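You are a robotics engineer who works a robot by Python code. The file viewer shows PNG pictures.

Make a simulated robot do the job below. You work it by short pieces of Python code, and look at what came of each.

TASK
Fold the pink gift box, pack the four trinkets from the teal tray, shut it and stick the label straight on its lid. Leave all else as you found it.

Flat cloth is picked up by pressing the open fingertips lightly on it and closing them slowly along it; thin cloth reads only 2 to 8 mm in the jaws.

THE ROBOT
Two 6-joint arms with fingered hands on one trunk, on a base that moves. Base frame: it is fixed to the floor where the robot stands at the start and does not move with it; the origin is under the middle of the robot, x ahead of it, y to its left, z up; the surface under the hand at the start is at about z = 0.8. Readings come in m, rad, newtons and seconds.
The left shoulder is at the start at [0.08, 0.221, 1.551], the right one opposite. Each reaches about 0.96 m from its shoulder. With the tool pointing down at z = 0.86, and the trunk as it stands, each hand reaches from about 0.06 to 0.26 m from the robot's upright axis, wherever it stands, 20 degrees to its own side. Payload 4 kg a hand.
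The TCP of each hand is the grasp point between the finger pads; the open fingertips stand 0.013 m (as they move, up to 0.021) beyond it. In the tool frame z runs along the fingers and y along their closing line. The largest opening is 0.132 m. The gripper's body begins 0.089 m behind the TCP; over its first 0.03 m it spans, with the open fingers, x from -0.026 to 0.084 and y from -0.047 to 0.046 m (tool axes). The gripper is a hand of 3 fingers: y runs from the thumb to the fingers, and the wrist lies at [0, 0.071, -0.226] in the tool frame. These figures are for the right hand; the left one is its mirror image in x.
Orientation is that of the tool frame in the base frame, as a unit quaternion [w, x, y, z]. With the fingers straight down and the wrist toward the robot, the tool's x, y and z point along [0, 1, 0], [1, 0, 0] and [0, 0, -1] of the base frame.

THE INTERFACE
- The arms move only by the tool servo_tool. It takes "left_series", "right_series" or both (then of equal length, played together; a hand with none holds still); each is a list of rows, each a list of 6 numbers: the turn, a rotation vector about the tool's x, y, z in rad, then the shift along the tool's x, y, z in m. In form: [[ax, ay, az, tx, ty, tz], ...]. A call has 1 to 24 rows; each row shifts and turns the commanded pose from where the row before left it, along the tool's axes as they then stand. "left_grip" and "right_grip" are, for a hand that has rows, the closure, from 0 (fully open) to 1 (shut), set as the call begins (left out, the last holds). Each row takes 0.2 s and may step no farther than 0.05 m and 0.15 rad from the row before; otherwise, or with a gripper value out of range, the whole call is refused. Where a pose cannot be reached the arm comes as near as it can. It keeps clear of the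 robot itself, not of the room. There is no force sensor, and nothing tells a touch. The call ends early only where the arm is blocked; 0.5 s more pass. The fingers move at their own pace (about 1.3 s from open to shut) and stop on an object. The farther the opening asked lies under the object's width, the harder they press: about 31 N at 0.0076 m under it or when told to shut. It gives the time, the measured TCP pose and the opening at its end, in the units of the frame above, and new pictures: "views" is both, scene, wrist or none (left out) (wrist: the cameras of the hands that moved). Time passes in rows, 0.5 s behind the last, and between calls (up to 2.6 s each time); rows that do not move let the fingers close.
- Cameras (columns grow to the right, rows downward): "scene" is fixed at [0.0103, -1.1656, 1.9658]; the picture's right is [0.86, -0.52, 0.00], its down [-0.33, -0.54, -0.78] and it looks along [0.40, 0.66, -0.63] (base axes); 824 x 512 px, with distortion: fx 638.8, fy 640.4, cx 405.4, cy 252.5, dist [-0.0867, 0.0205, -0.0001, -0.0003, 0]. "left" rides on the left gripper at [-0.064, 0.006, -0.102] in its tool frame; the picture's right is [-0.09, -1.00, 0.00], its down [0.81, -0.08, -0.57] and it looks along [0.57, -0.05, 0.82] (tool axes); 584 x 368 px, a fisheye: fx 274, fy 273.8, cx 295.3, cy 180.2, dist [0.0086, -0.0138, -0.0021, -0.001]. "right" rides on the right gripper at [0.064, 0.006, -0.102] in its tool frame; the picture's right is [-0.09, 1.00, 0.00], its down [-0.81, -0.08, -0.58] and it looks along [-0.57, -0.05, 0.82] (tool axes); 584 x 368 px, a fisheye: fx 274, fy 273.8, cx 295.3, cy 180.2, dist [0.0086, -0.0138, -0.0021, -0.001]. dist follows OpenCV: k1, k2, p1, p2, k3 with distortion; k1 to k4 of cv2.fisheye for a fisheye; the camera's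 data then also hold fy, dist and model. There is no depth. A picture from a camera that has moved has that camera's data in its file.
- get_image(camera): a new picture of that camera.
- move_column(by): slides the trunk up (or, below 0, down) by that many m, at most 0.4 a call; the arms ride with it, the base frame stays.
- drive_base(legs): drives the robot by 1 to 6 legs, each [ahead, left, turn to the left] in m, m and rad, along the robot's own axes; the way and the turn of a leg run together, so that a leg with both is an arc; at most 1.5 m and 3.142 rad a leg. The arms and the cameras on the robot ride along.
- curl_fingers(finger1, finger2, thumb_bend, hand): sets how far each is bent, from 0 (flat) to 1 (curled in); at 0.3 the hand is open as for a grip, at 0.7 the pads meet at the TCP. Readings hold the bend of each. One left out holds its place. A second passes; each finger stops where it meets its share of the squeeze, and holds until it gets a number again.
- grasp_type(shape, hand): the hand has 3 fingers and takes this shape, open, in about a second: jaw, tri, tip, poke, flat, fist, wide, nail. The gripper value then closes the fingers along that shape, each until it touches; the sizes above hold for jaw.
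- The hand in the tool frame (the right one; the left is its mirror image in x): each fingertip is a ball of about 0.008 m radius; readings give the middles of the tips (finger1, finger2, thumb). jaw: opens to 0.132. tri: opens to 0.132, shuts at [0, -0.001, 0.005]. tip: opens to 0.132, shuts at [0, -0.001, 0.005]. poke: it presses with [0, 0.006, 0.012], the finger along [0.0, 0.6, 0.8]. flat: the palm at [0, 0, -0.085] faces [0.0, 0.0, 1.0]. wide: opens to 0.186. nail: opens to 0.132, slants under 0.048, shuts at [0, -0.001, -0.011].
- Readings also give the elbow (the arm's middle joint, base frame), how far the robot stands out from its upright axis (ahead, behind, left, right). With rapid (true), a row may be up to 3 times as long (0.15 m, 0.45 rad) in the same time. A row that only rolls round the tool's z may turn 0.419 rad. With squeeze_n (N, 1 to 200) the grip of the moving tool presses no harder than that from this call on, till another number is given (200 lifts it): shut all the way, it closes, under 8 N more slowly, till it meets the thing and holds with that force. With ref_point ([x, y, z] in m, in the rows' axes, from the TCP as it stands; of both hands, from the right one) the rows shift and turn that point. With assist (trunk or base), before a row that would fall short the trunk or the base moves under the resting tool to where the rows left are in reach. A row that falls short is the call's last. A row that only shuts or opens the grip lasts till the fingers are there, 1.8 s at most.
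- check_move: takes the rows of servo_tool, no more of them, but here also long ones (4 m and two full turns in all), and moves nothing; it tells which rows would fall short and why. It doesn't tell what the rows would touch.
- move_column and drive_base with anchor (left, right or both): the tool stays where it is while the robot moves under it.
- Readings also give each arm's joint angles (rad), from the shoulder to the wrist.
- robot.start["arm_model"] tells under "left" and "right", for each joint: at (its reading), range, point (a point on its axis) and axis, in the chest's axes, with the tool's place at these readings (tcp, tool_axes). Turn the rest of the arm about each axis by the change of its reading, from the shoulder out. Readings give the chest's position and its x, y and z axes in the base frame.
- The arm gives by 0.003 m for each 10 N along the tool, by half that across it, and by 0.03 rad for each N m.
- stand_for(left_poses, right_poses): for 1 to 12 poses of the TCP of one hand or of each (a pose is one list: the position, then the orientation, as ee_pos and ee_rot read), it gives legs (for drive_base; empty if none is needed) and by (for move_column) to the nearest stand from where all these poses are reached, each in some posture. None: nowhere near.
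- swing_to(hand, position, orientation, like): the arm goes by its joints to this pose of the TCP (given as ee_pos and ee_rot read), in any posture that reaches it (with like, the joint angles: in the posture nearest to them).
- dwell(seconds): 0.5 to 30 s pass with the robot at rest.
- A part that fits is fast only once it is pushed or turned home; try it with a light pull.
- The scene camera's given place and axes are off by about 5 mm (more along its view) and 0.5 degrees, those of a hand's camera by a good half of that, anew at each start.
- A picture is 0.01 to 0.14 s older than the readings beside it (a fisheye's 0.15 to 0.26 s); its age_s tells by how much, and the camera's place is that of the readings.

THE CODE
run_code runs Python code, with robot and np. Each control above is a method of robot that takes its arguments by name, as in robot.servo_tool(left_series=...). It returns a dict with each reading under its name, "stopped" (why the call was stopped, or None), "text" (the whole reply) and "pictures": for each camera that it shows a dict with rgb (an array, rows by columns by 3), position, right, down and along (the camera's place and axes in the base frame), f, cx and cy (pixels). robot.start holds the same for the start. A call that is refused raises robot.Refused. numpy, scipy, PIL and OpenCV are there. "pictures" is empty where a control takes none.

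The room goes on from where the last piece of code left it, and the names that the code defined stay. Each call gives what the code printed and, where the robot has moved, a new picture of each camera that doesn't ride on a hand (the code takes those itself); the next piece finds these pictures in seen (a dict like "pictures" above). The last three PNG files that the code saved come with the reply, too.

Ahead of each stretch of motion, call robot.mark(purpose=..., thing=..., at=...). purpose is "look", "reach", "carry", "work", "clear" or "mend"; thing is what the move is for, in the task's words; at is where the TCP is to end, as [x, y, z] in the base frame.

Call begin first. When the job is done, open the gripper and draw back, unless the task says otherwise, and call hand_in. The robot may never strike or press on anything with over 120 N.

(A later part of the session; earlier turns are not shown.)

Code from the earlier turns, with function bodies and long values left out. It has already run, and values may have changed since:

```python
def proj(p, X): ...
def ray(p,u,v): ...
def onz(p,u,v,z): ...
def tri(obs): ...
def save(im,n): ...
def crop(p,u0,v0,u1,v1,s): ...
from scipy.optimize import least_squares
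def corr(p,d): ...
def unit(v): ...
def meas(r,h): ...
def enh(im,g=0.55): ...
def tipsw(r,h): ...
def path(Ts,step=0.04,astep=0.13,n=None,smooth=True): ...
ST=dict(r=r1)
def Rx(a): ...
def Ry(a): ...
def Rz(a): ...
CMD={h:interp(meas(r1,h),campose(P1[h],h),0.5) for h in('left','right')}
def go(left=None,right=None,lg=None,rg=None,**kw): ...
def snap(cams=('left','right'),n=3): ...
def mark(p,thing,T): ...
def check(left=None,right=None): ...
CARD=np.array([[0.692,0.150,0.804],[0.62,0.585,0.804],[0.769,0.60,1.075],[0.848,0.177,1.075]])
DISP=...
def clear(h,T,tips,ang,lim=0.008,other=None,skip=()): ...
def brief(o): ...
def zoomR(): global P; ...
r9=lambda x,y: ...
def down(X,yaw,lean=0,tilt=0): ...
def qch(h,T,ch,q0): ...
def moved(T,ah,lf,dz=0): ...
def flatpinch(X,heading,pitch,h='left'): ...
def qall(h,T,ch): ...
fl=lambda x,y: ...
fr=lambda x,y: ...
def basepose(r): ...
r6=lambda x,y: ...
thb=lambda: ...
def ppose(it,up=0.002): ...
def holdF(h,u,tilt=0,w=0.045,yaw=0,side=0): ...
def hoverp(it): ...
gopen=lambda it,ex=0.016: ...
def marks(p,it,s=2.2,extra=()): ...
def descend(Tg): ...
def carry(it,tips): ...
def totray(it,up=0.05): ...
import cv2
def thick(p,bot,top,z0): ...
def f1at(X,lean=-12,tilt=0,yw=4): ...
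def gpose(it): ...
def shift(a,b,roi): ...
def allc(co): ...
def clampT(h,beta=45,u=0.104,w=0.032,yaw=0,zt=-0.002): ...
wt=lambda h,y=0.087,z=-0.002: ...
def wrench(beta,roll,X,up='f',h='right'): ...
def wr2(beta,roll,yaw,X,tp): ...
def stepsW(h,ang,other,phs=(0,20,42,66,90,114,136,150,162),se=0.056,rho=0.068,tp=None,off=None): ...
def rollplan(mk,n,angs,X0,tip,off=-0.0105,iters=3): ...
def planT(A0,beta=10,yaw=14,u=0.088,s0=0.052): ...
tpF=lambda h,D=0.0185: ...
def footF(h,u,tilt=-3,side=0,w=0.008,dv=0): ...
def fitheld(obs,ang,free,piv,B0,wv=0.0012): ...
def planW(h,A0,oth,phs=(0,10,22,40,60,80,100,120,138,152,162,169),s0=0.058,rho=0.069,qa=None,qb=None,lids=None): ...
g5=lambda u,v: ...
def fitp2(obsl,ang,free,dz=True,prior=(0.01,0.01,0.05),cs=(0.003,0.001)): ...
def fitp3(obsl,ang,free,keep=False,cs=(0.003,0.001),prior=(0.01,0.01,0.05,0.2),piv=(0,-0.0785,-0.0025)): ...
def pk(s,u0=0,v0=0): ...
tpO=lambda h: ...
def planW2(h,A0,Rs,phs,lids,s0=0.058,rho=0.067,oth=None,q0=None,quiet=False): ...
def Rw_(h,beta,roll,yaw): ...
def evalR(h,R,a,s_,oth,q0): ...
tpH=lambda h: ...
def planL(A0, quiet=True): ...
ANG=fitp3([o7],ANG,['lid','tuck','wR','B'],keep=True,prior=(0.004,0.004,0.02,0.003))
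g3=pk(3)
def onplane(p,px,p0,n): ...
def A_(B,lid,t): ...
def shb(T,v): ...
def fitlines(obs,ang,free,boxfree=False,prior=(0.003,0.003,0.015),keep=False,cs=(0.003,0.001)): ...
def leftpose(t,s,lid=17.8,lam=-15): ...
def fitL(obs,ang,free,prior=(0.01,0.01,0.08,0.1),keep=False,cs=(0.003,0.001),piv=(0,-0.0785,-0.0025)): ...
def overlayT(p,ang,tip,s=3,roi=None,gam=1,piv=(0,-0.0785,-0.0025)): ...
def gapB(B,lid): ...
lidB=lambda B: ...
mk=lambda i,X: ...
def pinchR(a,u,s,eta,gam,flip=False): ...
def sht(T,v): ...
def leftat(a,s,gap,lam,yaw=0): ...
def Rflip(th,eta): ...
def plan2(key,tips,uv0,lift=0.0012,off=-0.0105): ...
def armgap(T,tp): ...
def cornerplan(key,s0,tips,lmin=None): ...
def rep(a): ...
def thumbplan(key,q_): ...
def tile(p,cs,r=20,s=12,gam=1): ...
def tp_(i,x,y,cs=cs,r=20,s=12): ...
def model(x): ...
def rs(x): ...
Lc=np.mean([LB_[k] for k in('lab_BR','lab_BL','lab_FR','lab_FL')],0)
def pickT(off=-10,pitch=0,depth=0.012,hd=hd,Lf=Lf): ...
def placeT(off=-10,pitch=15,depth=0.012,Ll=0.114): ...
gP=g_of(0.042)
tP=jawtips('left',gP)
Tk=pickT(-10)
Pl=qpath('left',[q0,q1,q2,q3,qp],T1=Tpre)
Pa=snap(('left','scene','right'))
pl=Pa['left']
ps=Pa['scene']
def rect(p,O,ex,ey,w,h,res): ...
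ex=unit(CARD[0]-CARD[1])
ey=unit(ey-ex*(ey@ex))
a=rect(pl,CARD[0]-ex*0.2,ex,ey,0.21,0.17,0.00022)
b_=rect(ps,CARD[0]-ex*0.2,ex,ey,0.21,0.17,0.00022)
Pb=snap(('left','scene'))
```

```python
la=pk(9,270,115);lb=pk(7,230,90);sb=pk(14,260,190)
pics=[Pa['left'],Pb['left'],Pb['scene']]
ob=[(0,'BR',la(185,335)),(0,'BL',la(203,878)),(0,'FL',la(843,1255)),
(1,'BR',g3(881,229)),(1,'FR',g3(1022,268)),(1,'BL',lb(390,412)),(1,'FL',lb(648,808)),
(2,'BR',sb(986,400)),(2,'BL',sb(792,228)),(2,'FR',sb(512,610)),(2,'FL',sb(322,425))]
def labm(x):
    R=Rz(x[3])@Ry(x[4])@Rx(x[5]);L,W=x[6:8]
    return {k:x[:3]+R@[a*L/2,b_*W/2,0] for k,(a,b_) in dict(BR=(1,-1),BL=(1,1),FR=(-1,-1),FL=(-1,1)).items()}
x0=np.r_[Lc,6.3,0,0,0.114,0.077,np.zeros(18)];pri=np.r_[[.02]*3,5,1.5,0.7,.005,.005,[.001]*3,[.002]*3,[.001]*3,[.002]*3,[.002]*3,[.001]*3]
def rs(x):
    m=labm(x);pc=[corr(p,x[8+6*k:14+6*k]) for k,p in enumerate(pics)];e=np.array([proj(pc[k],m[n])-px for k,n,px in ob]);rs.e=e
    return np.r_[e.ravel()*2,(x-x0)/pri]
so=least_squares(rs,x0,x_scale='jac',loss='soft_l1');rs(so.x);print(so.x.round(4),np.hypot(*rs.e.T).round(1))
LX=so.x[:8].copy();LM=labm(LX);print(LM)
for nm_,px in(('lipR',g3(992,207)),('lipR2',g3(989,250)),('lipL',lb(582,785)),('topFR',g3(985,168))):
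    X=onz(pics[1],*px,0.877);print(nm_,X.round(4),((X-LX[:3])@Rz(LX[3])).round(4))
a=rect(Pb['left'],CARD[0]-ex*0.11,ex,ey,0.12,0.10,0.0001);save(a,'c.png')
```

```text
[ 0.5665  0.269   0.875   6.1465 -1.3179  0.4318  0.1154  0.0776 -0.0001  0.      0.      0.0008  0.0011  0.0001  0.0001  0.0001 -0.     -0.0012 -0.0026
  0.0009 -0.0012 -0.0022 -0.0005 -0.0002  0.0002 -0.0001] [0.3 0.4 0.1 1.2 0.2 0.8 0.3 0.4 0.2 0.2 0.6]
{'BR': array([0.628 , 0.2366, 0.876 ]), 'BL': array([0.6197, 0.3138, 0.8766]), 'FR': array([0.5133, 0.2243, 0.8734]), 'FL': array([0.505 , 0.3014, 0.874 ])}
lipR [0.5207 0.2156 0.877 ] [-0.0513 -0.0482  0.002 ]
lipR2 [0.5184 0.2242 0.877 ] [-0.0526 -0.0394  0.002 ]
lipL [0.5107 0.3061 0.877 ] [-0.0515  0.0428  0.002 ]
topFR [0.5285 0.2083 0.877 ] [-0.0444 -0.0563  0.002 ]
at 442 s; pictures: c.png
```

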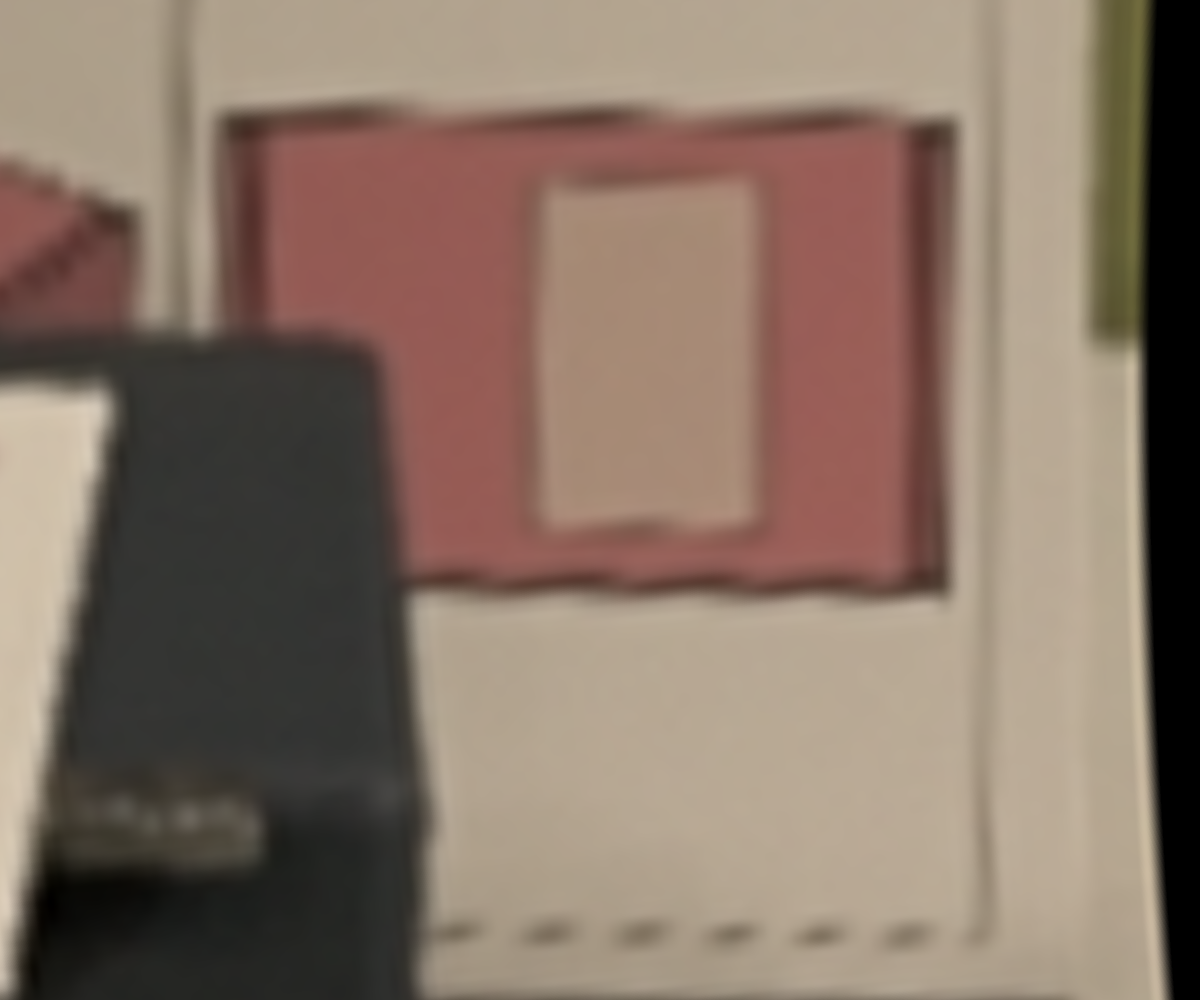

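```python
for n_,px in(('FR',g3(1022,268)),('FL',lb(648,808))):
    print(n_,onplane(Pb['left'],*px,LM[n_],Rz(LX[3])@[1,0,0]).round(4) if True else '')
```

```text
Traceback (most recent call last):
  File "code368", line 2, in <module>
    print(n_,onplane(Pb['left'],*px,LM[n_],Rz(LX[3])@[1,0,0]).round(4) if True else '')
             ~~~~~~~^^^^^^^^^^^^^^^^^^^^^^^^^^^^^^^^^^^^^^^^^
TypeError: onplane() takes 4 positional arguments but 5 were given
at 442 s; pictures: none, as the robot has not moved
```

```python
nrm=Rz(LX[3])@[1,0,0]
for p_,n_,px in((Pb['left'],'FR',g3(1022,268)),(Pb['left'],'FL',lb(648,808)),(Pb['left'],'BR',g3(881,229)),(Pb['left'],'BL',lb(390,412)),(Pa['left'],'FL',la(843,1255))):
    d=ray(p_,*px);X=p_['position']+d*((LM[n_]-p_['position'])@nrm)/(d@nrm);print(n_,X.round(4),LM[n_].round(4))
Lf2=(LM['FR']+LM['FL'])/2
eL=meas(ST['r'],'left')[:3,3]-CMD['left'][:3,3];print(eL)
Tk=pickT(-10,0,0.012,LX[3],Lf2+[0,0,0.0015]);Tk[:3,3]-=eL*[1,1,1]
Tn_=pickT(-10,2,-0.016,LX[3],Lf2+[0,0,0.003]);Tn_[:3,3]-=eL
Pk=path([CMD['left'],Tn_,Tk],step=0.014,astep=0.07)
for T in Pk: print(T[:3,3].round(4),((T[:3,:3]@tP[2]+T[:3,3]-Lf2)@Rz(LX[3])).round(4),brief(clear('left',T,tP,ANG,0.02)))
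check(left=Pk)
```

```text
FR [0.5131 0.2262 0.8715] [0.5133 0.2243 0.8734]
FL [0.5047 0.3047 0.872 ] [0.505  0.3014 0.874 ]
BR [0.6277 0.2397 0.8744] [0.628  0.2366 0.876 ]
BL [0.6195 0.3155 0.8757] [0.6197 0.3138 0.8766]
FL [0.5052 0.2994 0.8756] [0.505  0.3014 0.874 ]
[-0.0001 -0.0016 -0.001 ]
Traceback (most recent call last):
  File "code369", line 6, in <module>
    Tk=pickT(-10,0,0.012,LX[3],Lf2+[0,0,0.0015]);Tk[:3,3]-=eL*[1,1,1]
  File "code362", line 7, in pickT
    R=Rz(hd)@Ry(pitch)@Rz(off)@Rh;X=Lf+Rz(hd)@[depth,0,0];return pose(X-R@[0,-0.0005,0.0045],R)
      ~~^^^^
  File "code18", line 62, in Rz
    def Rz(a): return Rot.from_rotvec([0,0,d(a)]).as_matrix()
                                           ~^^^
TypeError: 'numpy.ndarray' object is not callable
at 442 s; pictures: none, as the robot has not moved
```

```python
d=np.radians
Lf2=(LM['FR']+LM['FL'])/2;Lf2[2]=0.8730;Lf2[1]+=0.001
DISP[0][:,2]=[0.876,0.8766,0.874,0.8734]
Tk=pickT(-10,0,0.012,LX[3],Lf2);Tk[:3,3]-=eL
Tn_=pickT(-10,2,-0.016,LX[3],Lf2+[0,0,0.002]);Tn_[:3,3]-=eL
Pk=path([CMD['left'],Tn_,Tk],step=0.014,astep=0.07)
for T in Pk: print(T[:3,3].round(4),((T[:3,:3]@tP[2]+T[:3,3]-Lf2)@Rz(LX[3])).round(4),brief(clear('left',T,tP,ANG,0.02)))
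check(left=Pk)
```

```text
[0.4694 0.2578 0.8908] [-0.0395 -0.0025 -0.0041] clear
[0.4789 0.2615 0.8811] [-0.0284  0.0002 -0.0137] clear
[0.4896 0.2641 0.8766] [-0.0162  0.0017 -0.0181] table:th_1=15@None disp:th_tip=18@None
[0.5022 0.2659 0.8751] [-0.0031  0.0021 -0.0195] table:th_1=13@None disp:th_tip=13@None
[0.5168 0.267  0.8745] [ 0.0118  0.0016 -0.02  ] table:th_1=11@None disp:f1_tip=13@None
every row is in reach
left fingertips at the last pose, as now bent (base frame): [[0.521, 0.254, 0.894], [0.523, 0.278, 0.895], [0.521, 0.266, 0.852]]
at 442 s; pictures: scene
```

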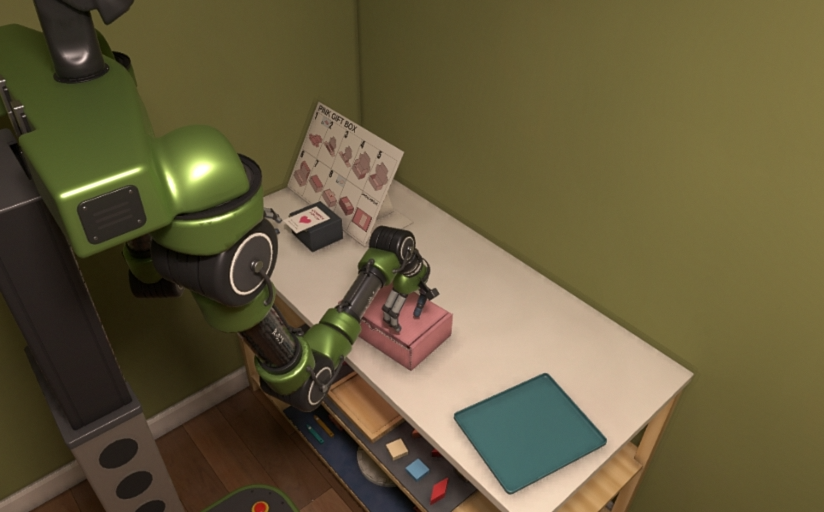

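```python
mark('reach','label',Tk)
go(left=Pk)
Pc=snap(('left','scene'))
save(crop(Pc['left'],0,0,584,368,3),'l.png')
save(crop(Pc['left'],240,20,380,250,6),'l2.png')
save(crop(Pc['scene'],260,190,350,260,14),'s.png')
print(tipsw(ST['r'],'left').round(4))
```

```text
left t 443.2 tcp [-0.4527  0.0659  0.0685] err mm [ 0.1  0.6 -0.1] deg [ 0.1 -0.5 -0.1] gap 0.0248 q [ 0.9   0.17  1.05  0.96 -1.   -1.56] 
   tips tool [[-12.1, 19.5, 4.9], [11.4, 20.6, 4.7], [-0.6, -21.9, 3.9]] box [[-439.8, 65.9, 88.1], [-461.7, 74.5, 89.0], [-450.5, 69.4, 46.6]]
[[0.5213 0.2548 0.894 ]
 [0.5227 0.2783 0.8949]
 [0.5213 0.2661 0.8525]]
at 443 s; pictures: scene, l.png, l2.png, s.png
```

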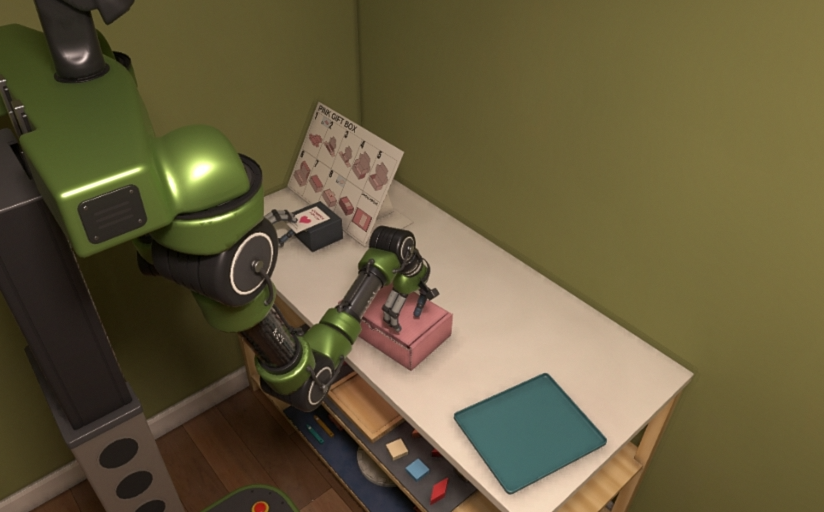

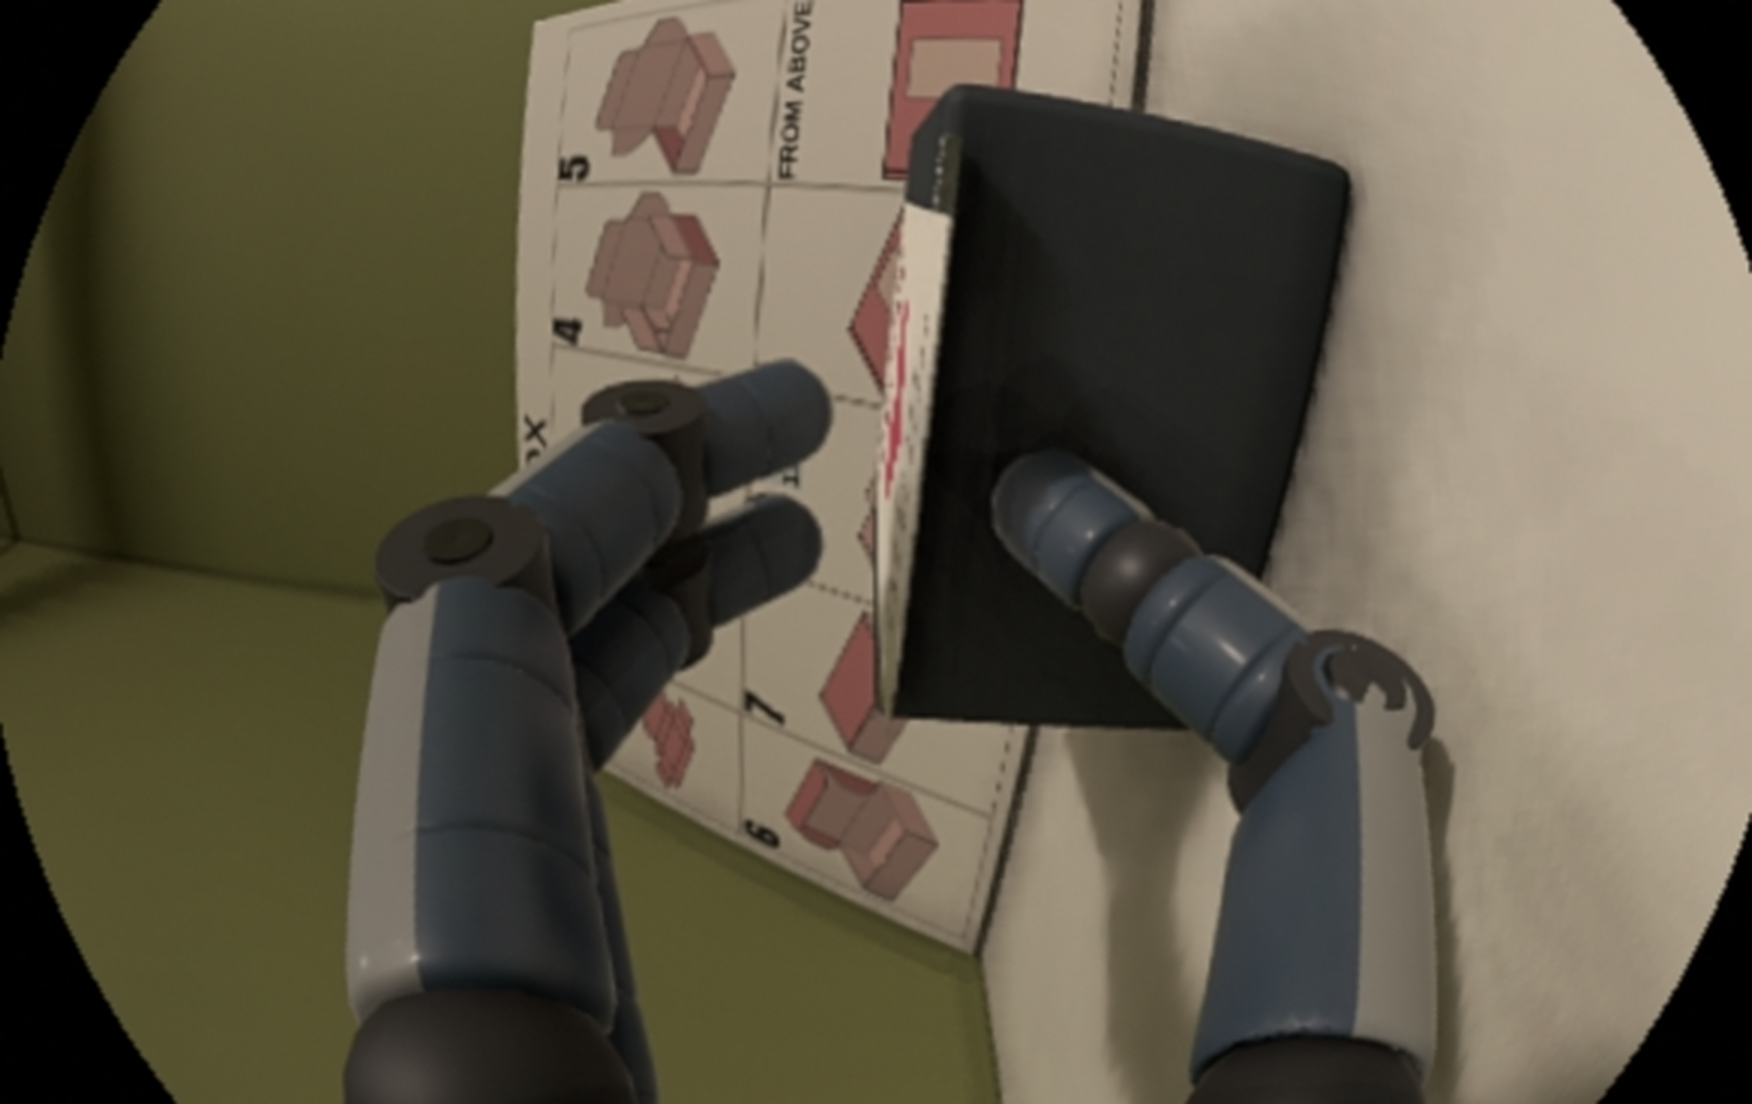

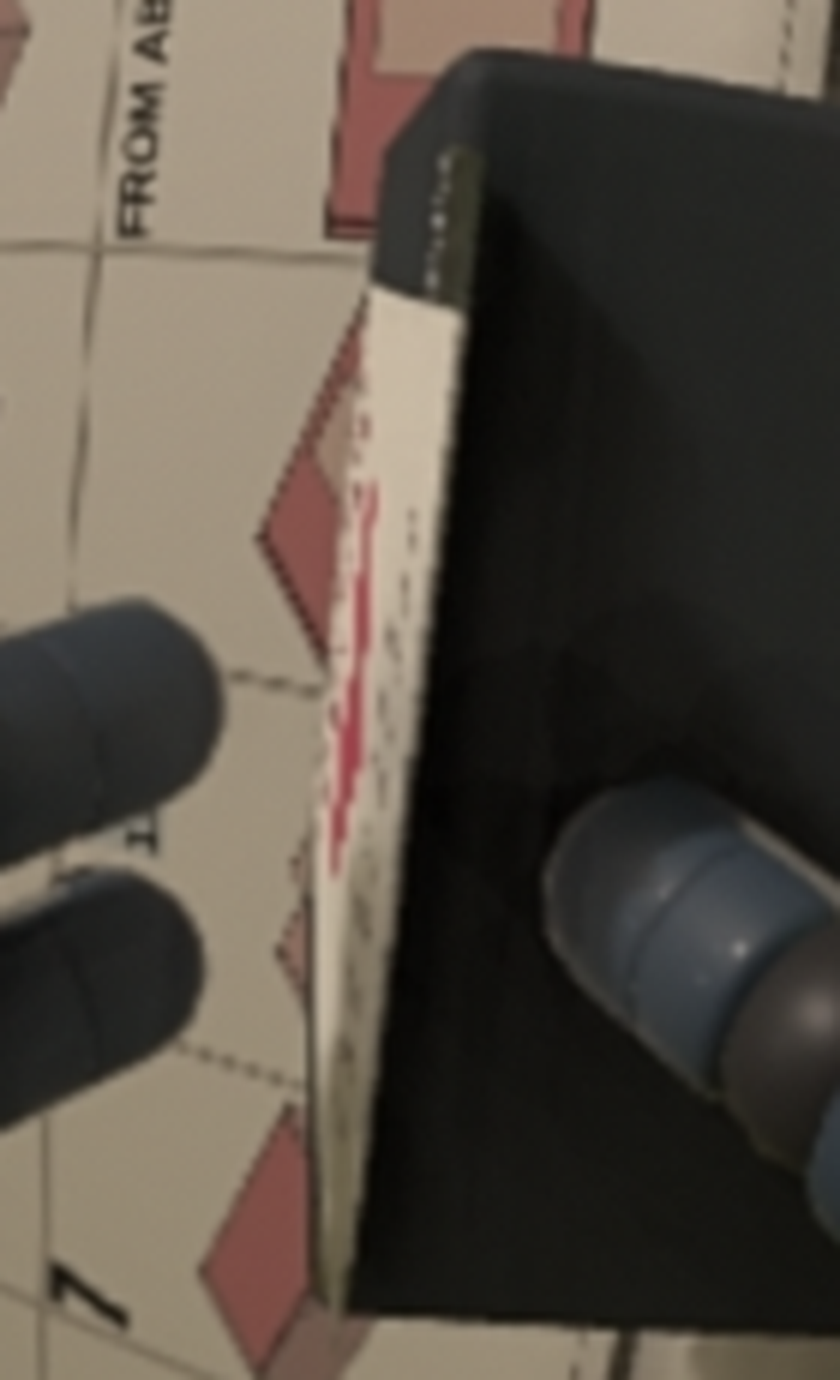

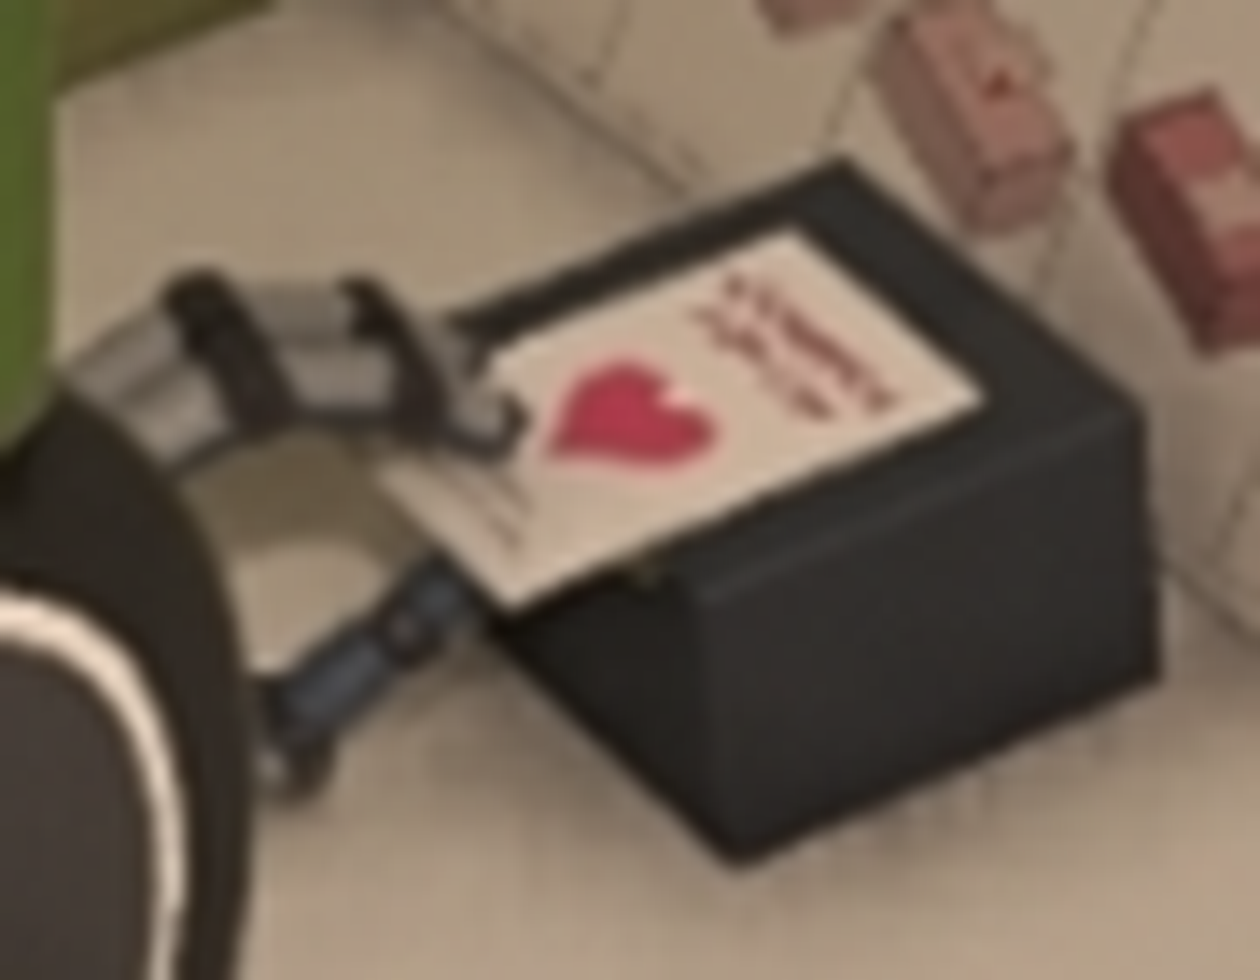

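```python
X=tri([(Pb['left'],g3(1022,268)),(Pc['left'],g3(951,216)),(Pb['scene'],sb(512,610))]) if False else None
for n_,px in (('FR',g3(951,216)),('FL',g3(889,716))):
    print(n_,proj(Pc['left'],LM[n_]).round(1),px.round(1))
go(left=[CMD['left']],lg=1.0,squeeze_n=20)
Pd=snap(('left','scene'))
save(crop(Pd['left'],0,0,584,368,3),'l.png')
save(crop(Pd['scene'],260,190,350,260,14),'s.png')
```

```text
FR [317.9  73.6] [316.7  71.7]
FL [295.4 245.9] [296.  238.3]
left t 444.9 tcp [-0.4525  0.0664  0.07  ] err mm [0.3 1.  1.4] deg [ 0.1 -0.5 -0.1] gap 0.0 q [ 0.9   0.17  1.05  0.96 -1.   -1.56] 
   tips tool [[-12.0, 4.8, 4.9], [12.7, 6.8, 5.1], [0.1, -7.4, 2.4]] box [[-439.6, 66.5, 74.9], [-462.4, 75.8, 76.7], [-451.6, 68.6, 62.6]]
at 445 s; pictures: scene, l.png, s.png
```

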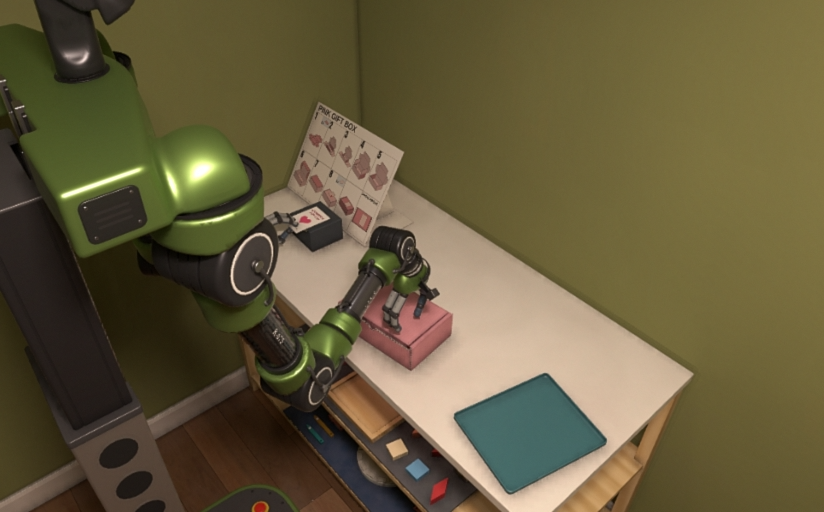

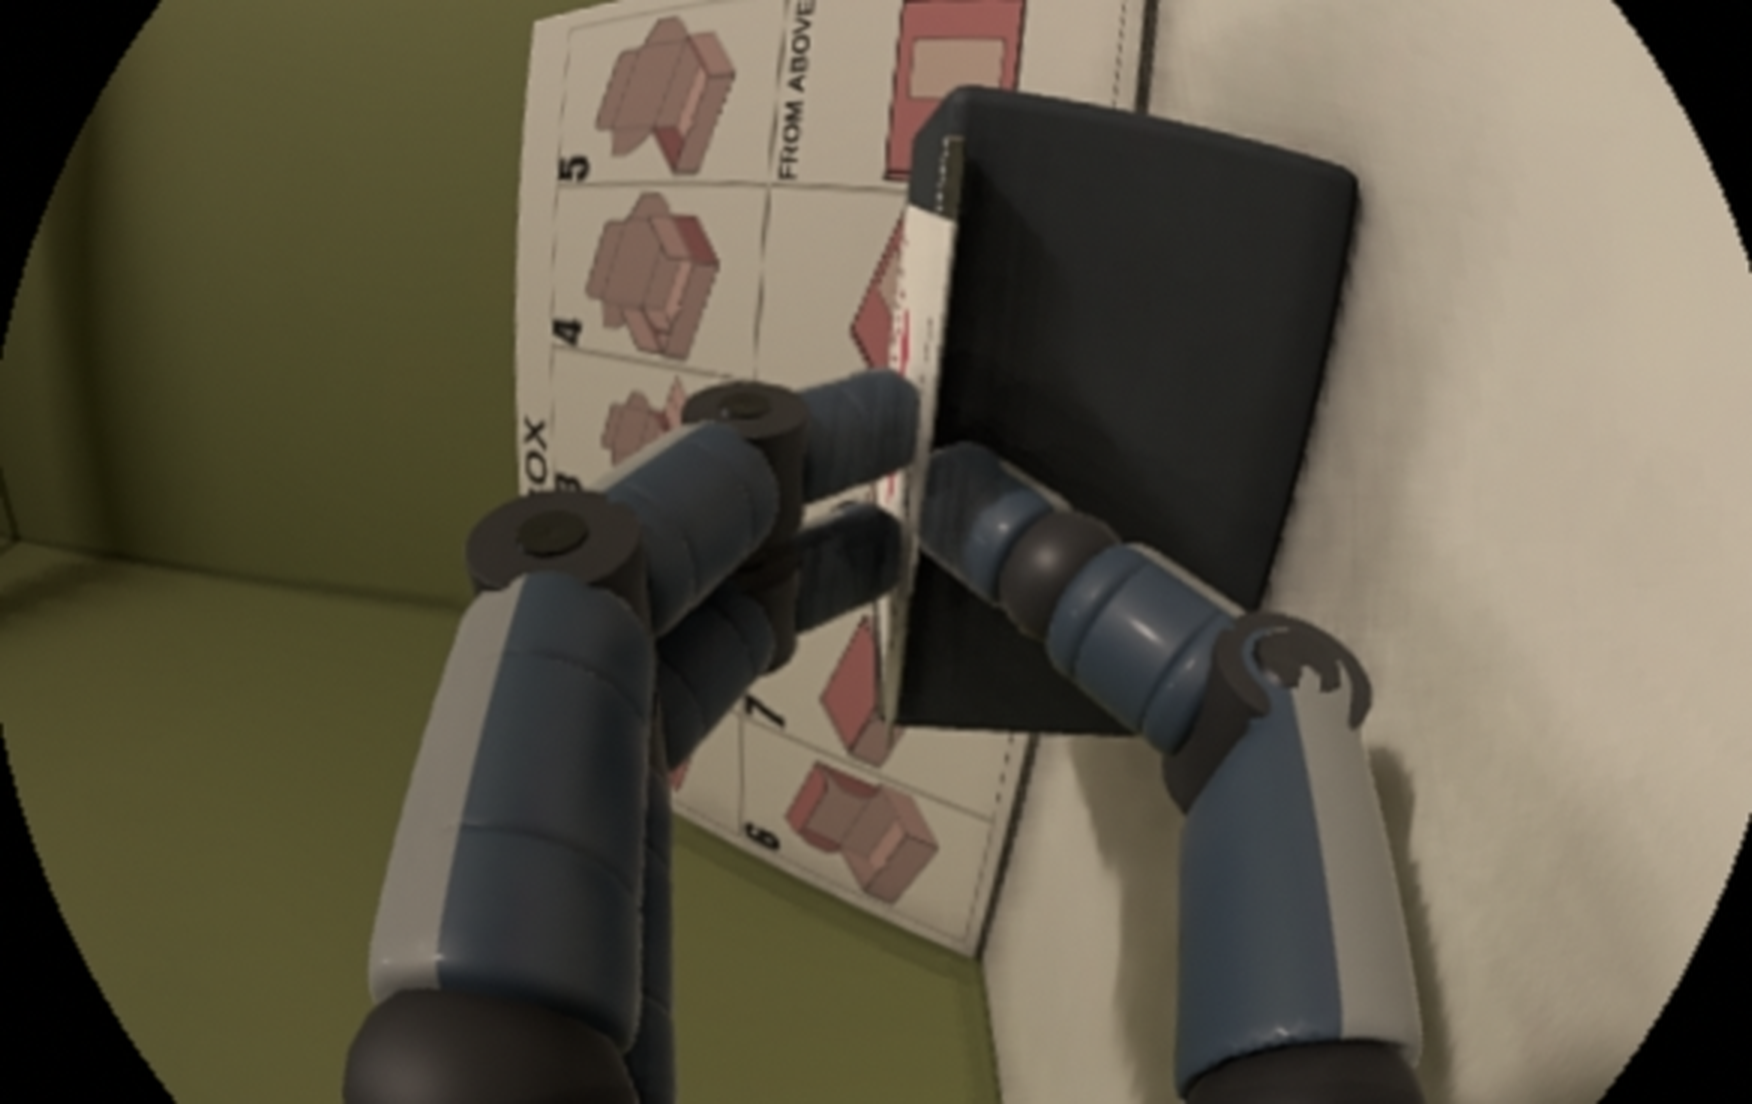

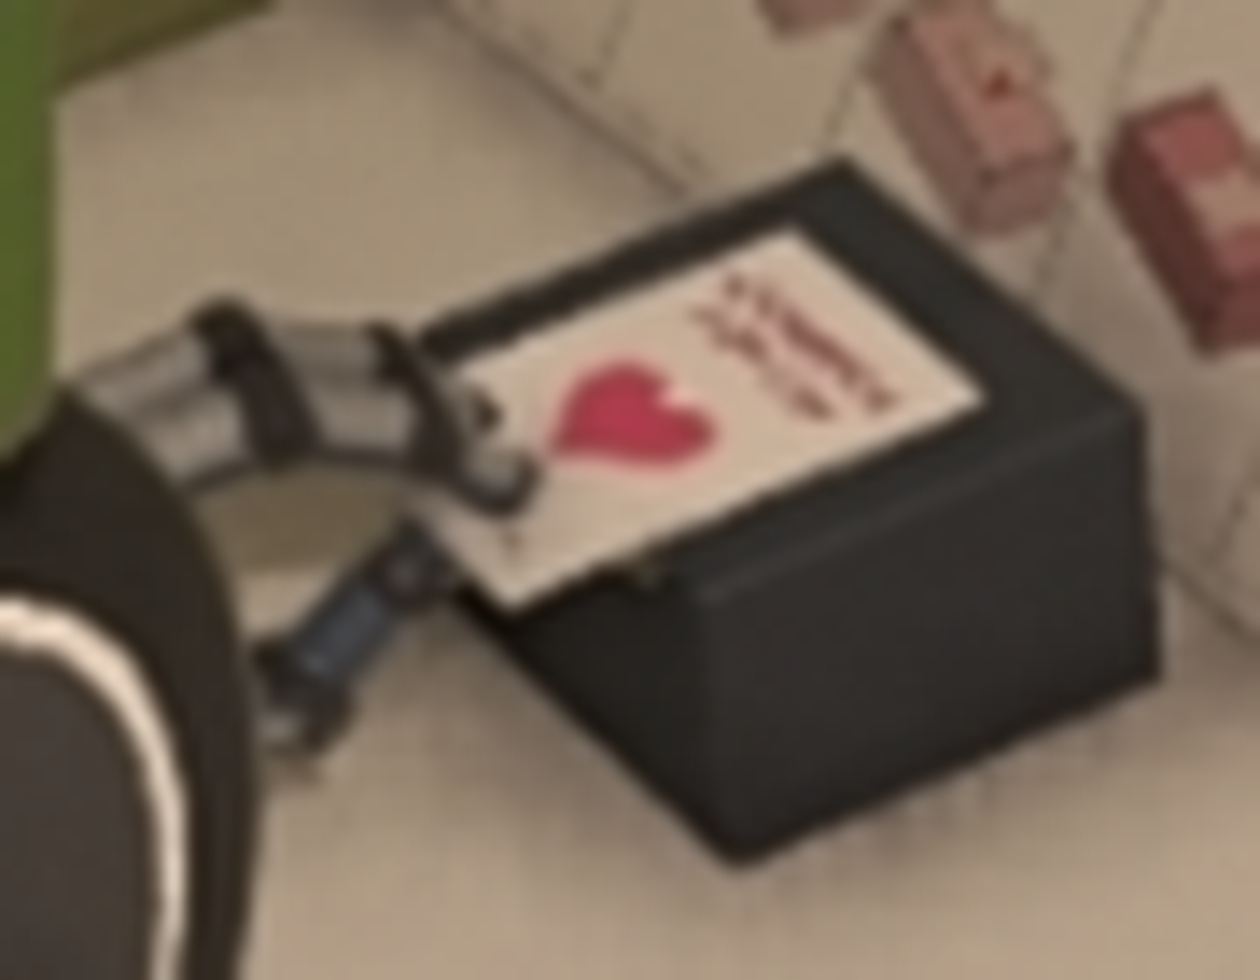

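```python
def wsh(T,v): T=T.copy();T[:3,3]+=v;return T
Tg=CMD['left'].copy();hv=Rz(LX[3])@[1,0,0]
Pq=[wsh(Tg,-hv*s+[0,0,z]) for s,z in((0.003,0.0015),(0.007,0.003),(0.012,0.005),(0.018,0.007))]
mark('work','label',Pq[-1])
go(left=Pq)
Pe=snap(('left','scene'))
save(crop(Pe['left'],0,0,584,368,3),'l.png')
save(crop(Pe['scene'],260,190,350,260,14),'s.png')
```

```text
left t 446.4 tcp [-0.4568  0.048   0.0751] err mm [-0.4  0.3 -0.5] deg [ 0.1 -0.5 -0.2] gap 0.0 q [ 0.94  0.13  1.13  0.95 -1.04 -1.55] 
   tips tool [[-12.0, 4.8, 4.9], [12.4, 4.7, 5.4], [-0.2, -6.6, 1.8]] box [[-443.9, 48.1, 80.0], [-466.3, 57.6, 79.7], [-455.9, 49.6, 68.5]]
at 446 s; pictures: scene, l.png, s.png
```

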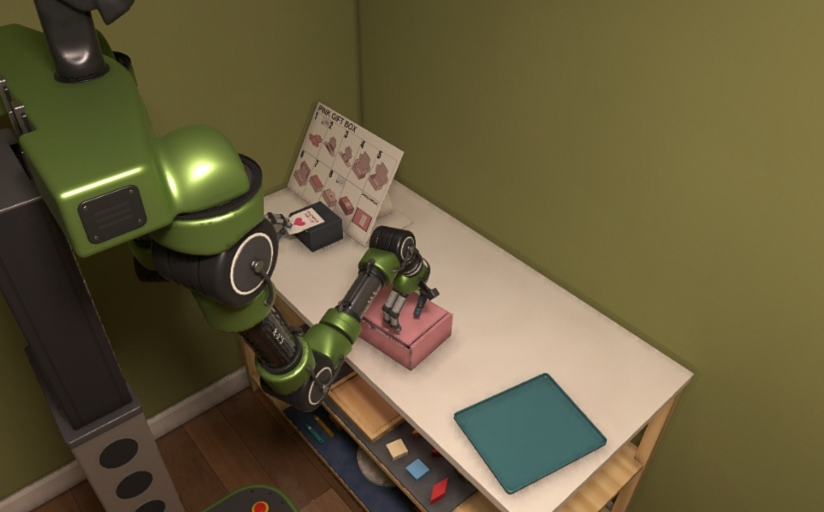

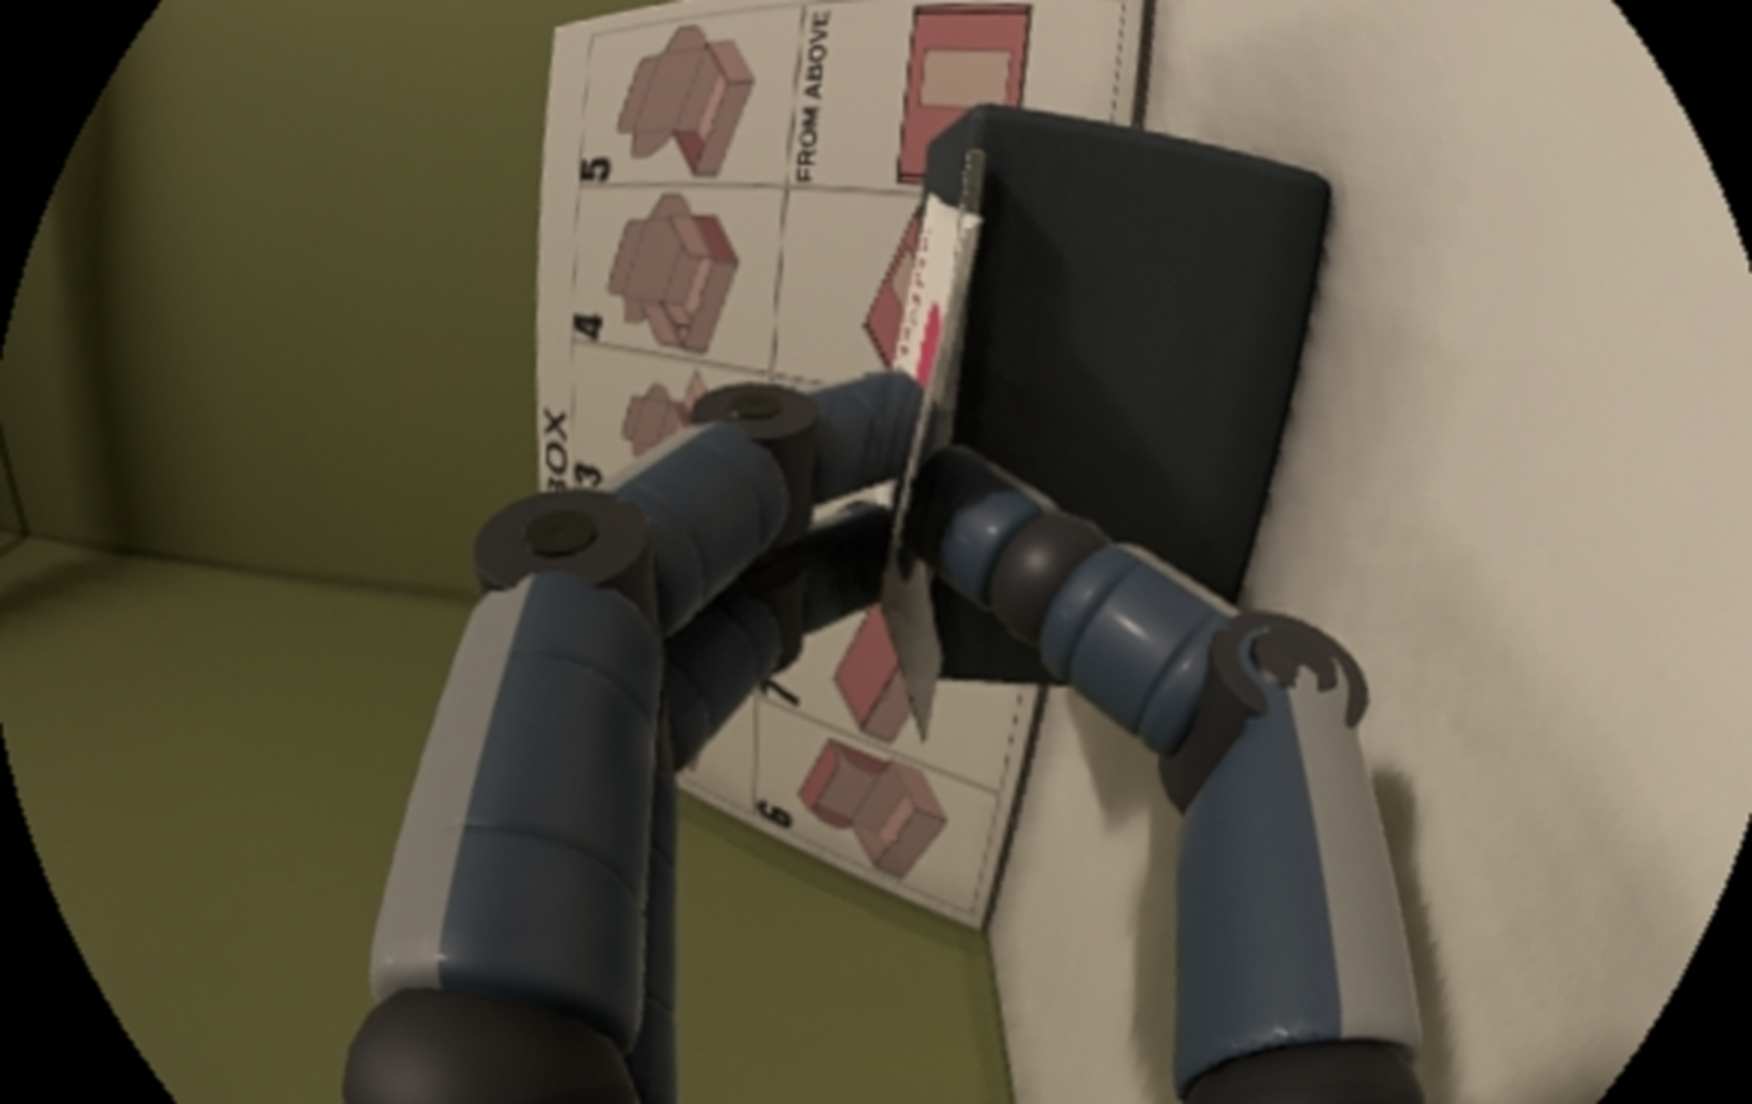

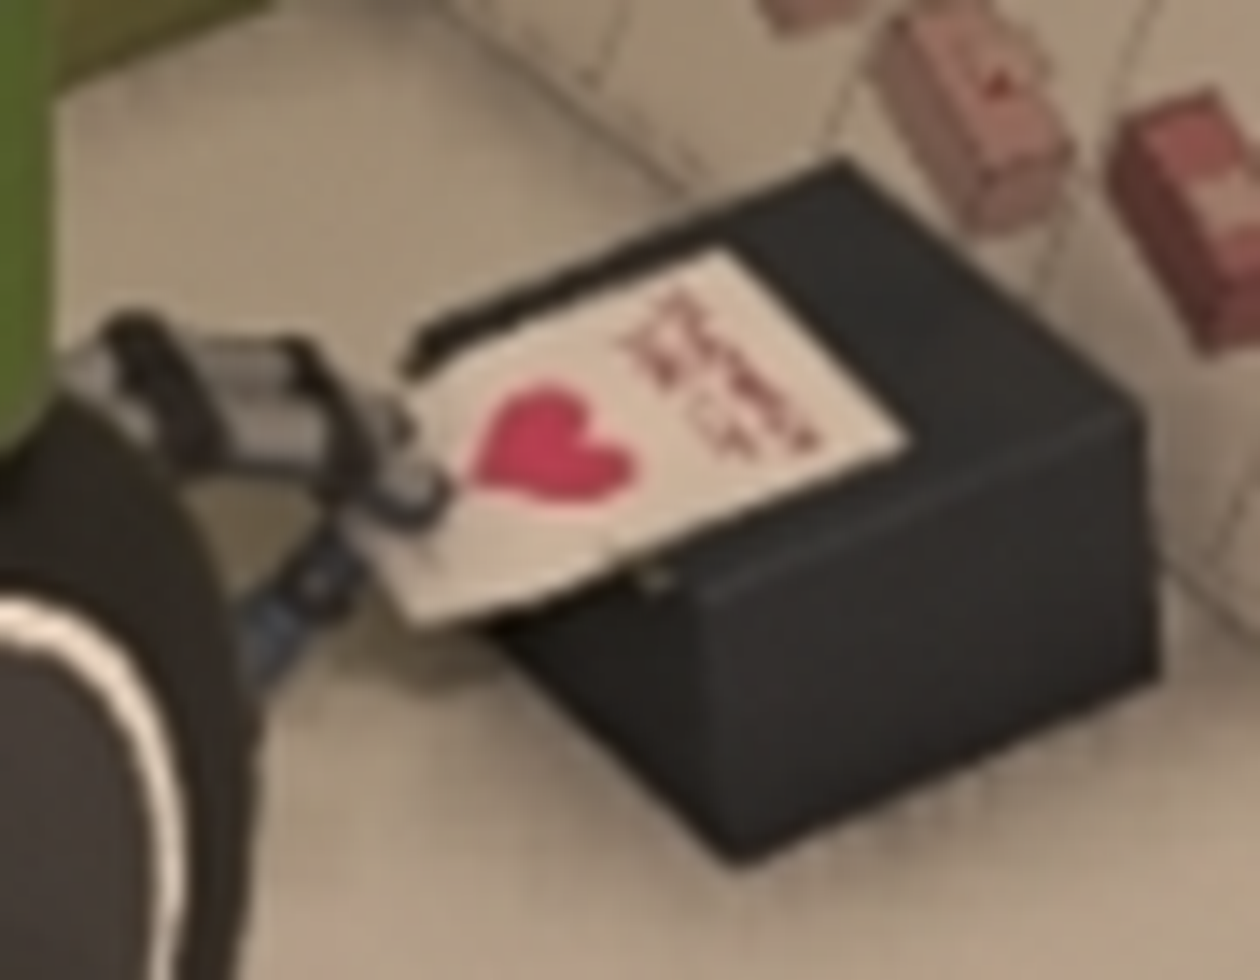

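```python
save(enh(crop(Pe['left'],260,40,360,260,7),0.7),'l.png')
Pr=snap(('right',))['right']
m=proj(Pr,LM['FR']);print(m)
save(crop(Pr,150,280,350,368,9),'r.png')
```

```text
[290.083  376.8878]
at 446 s; pictures: l.png, r.png
```

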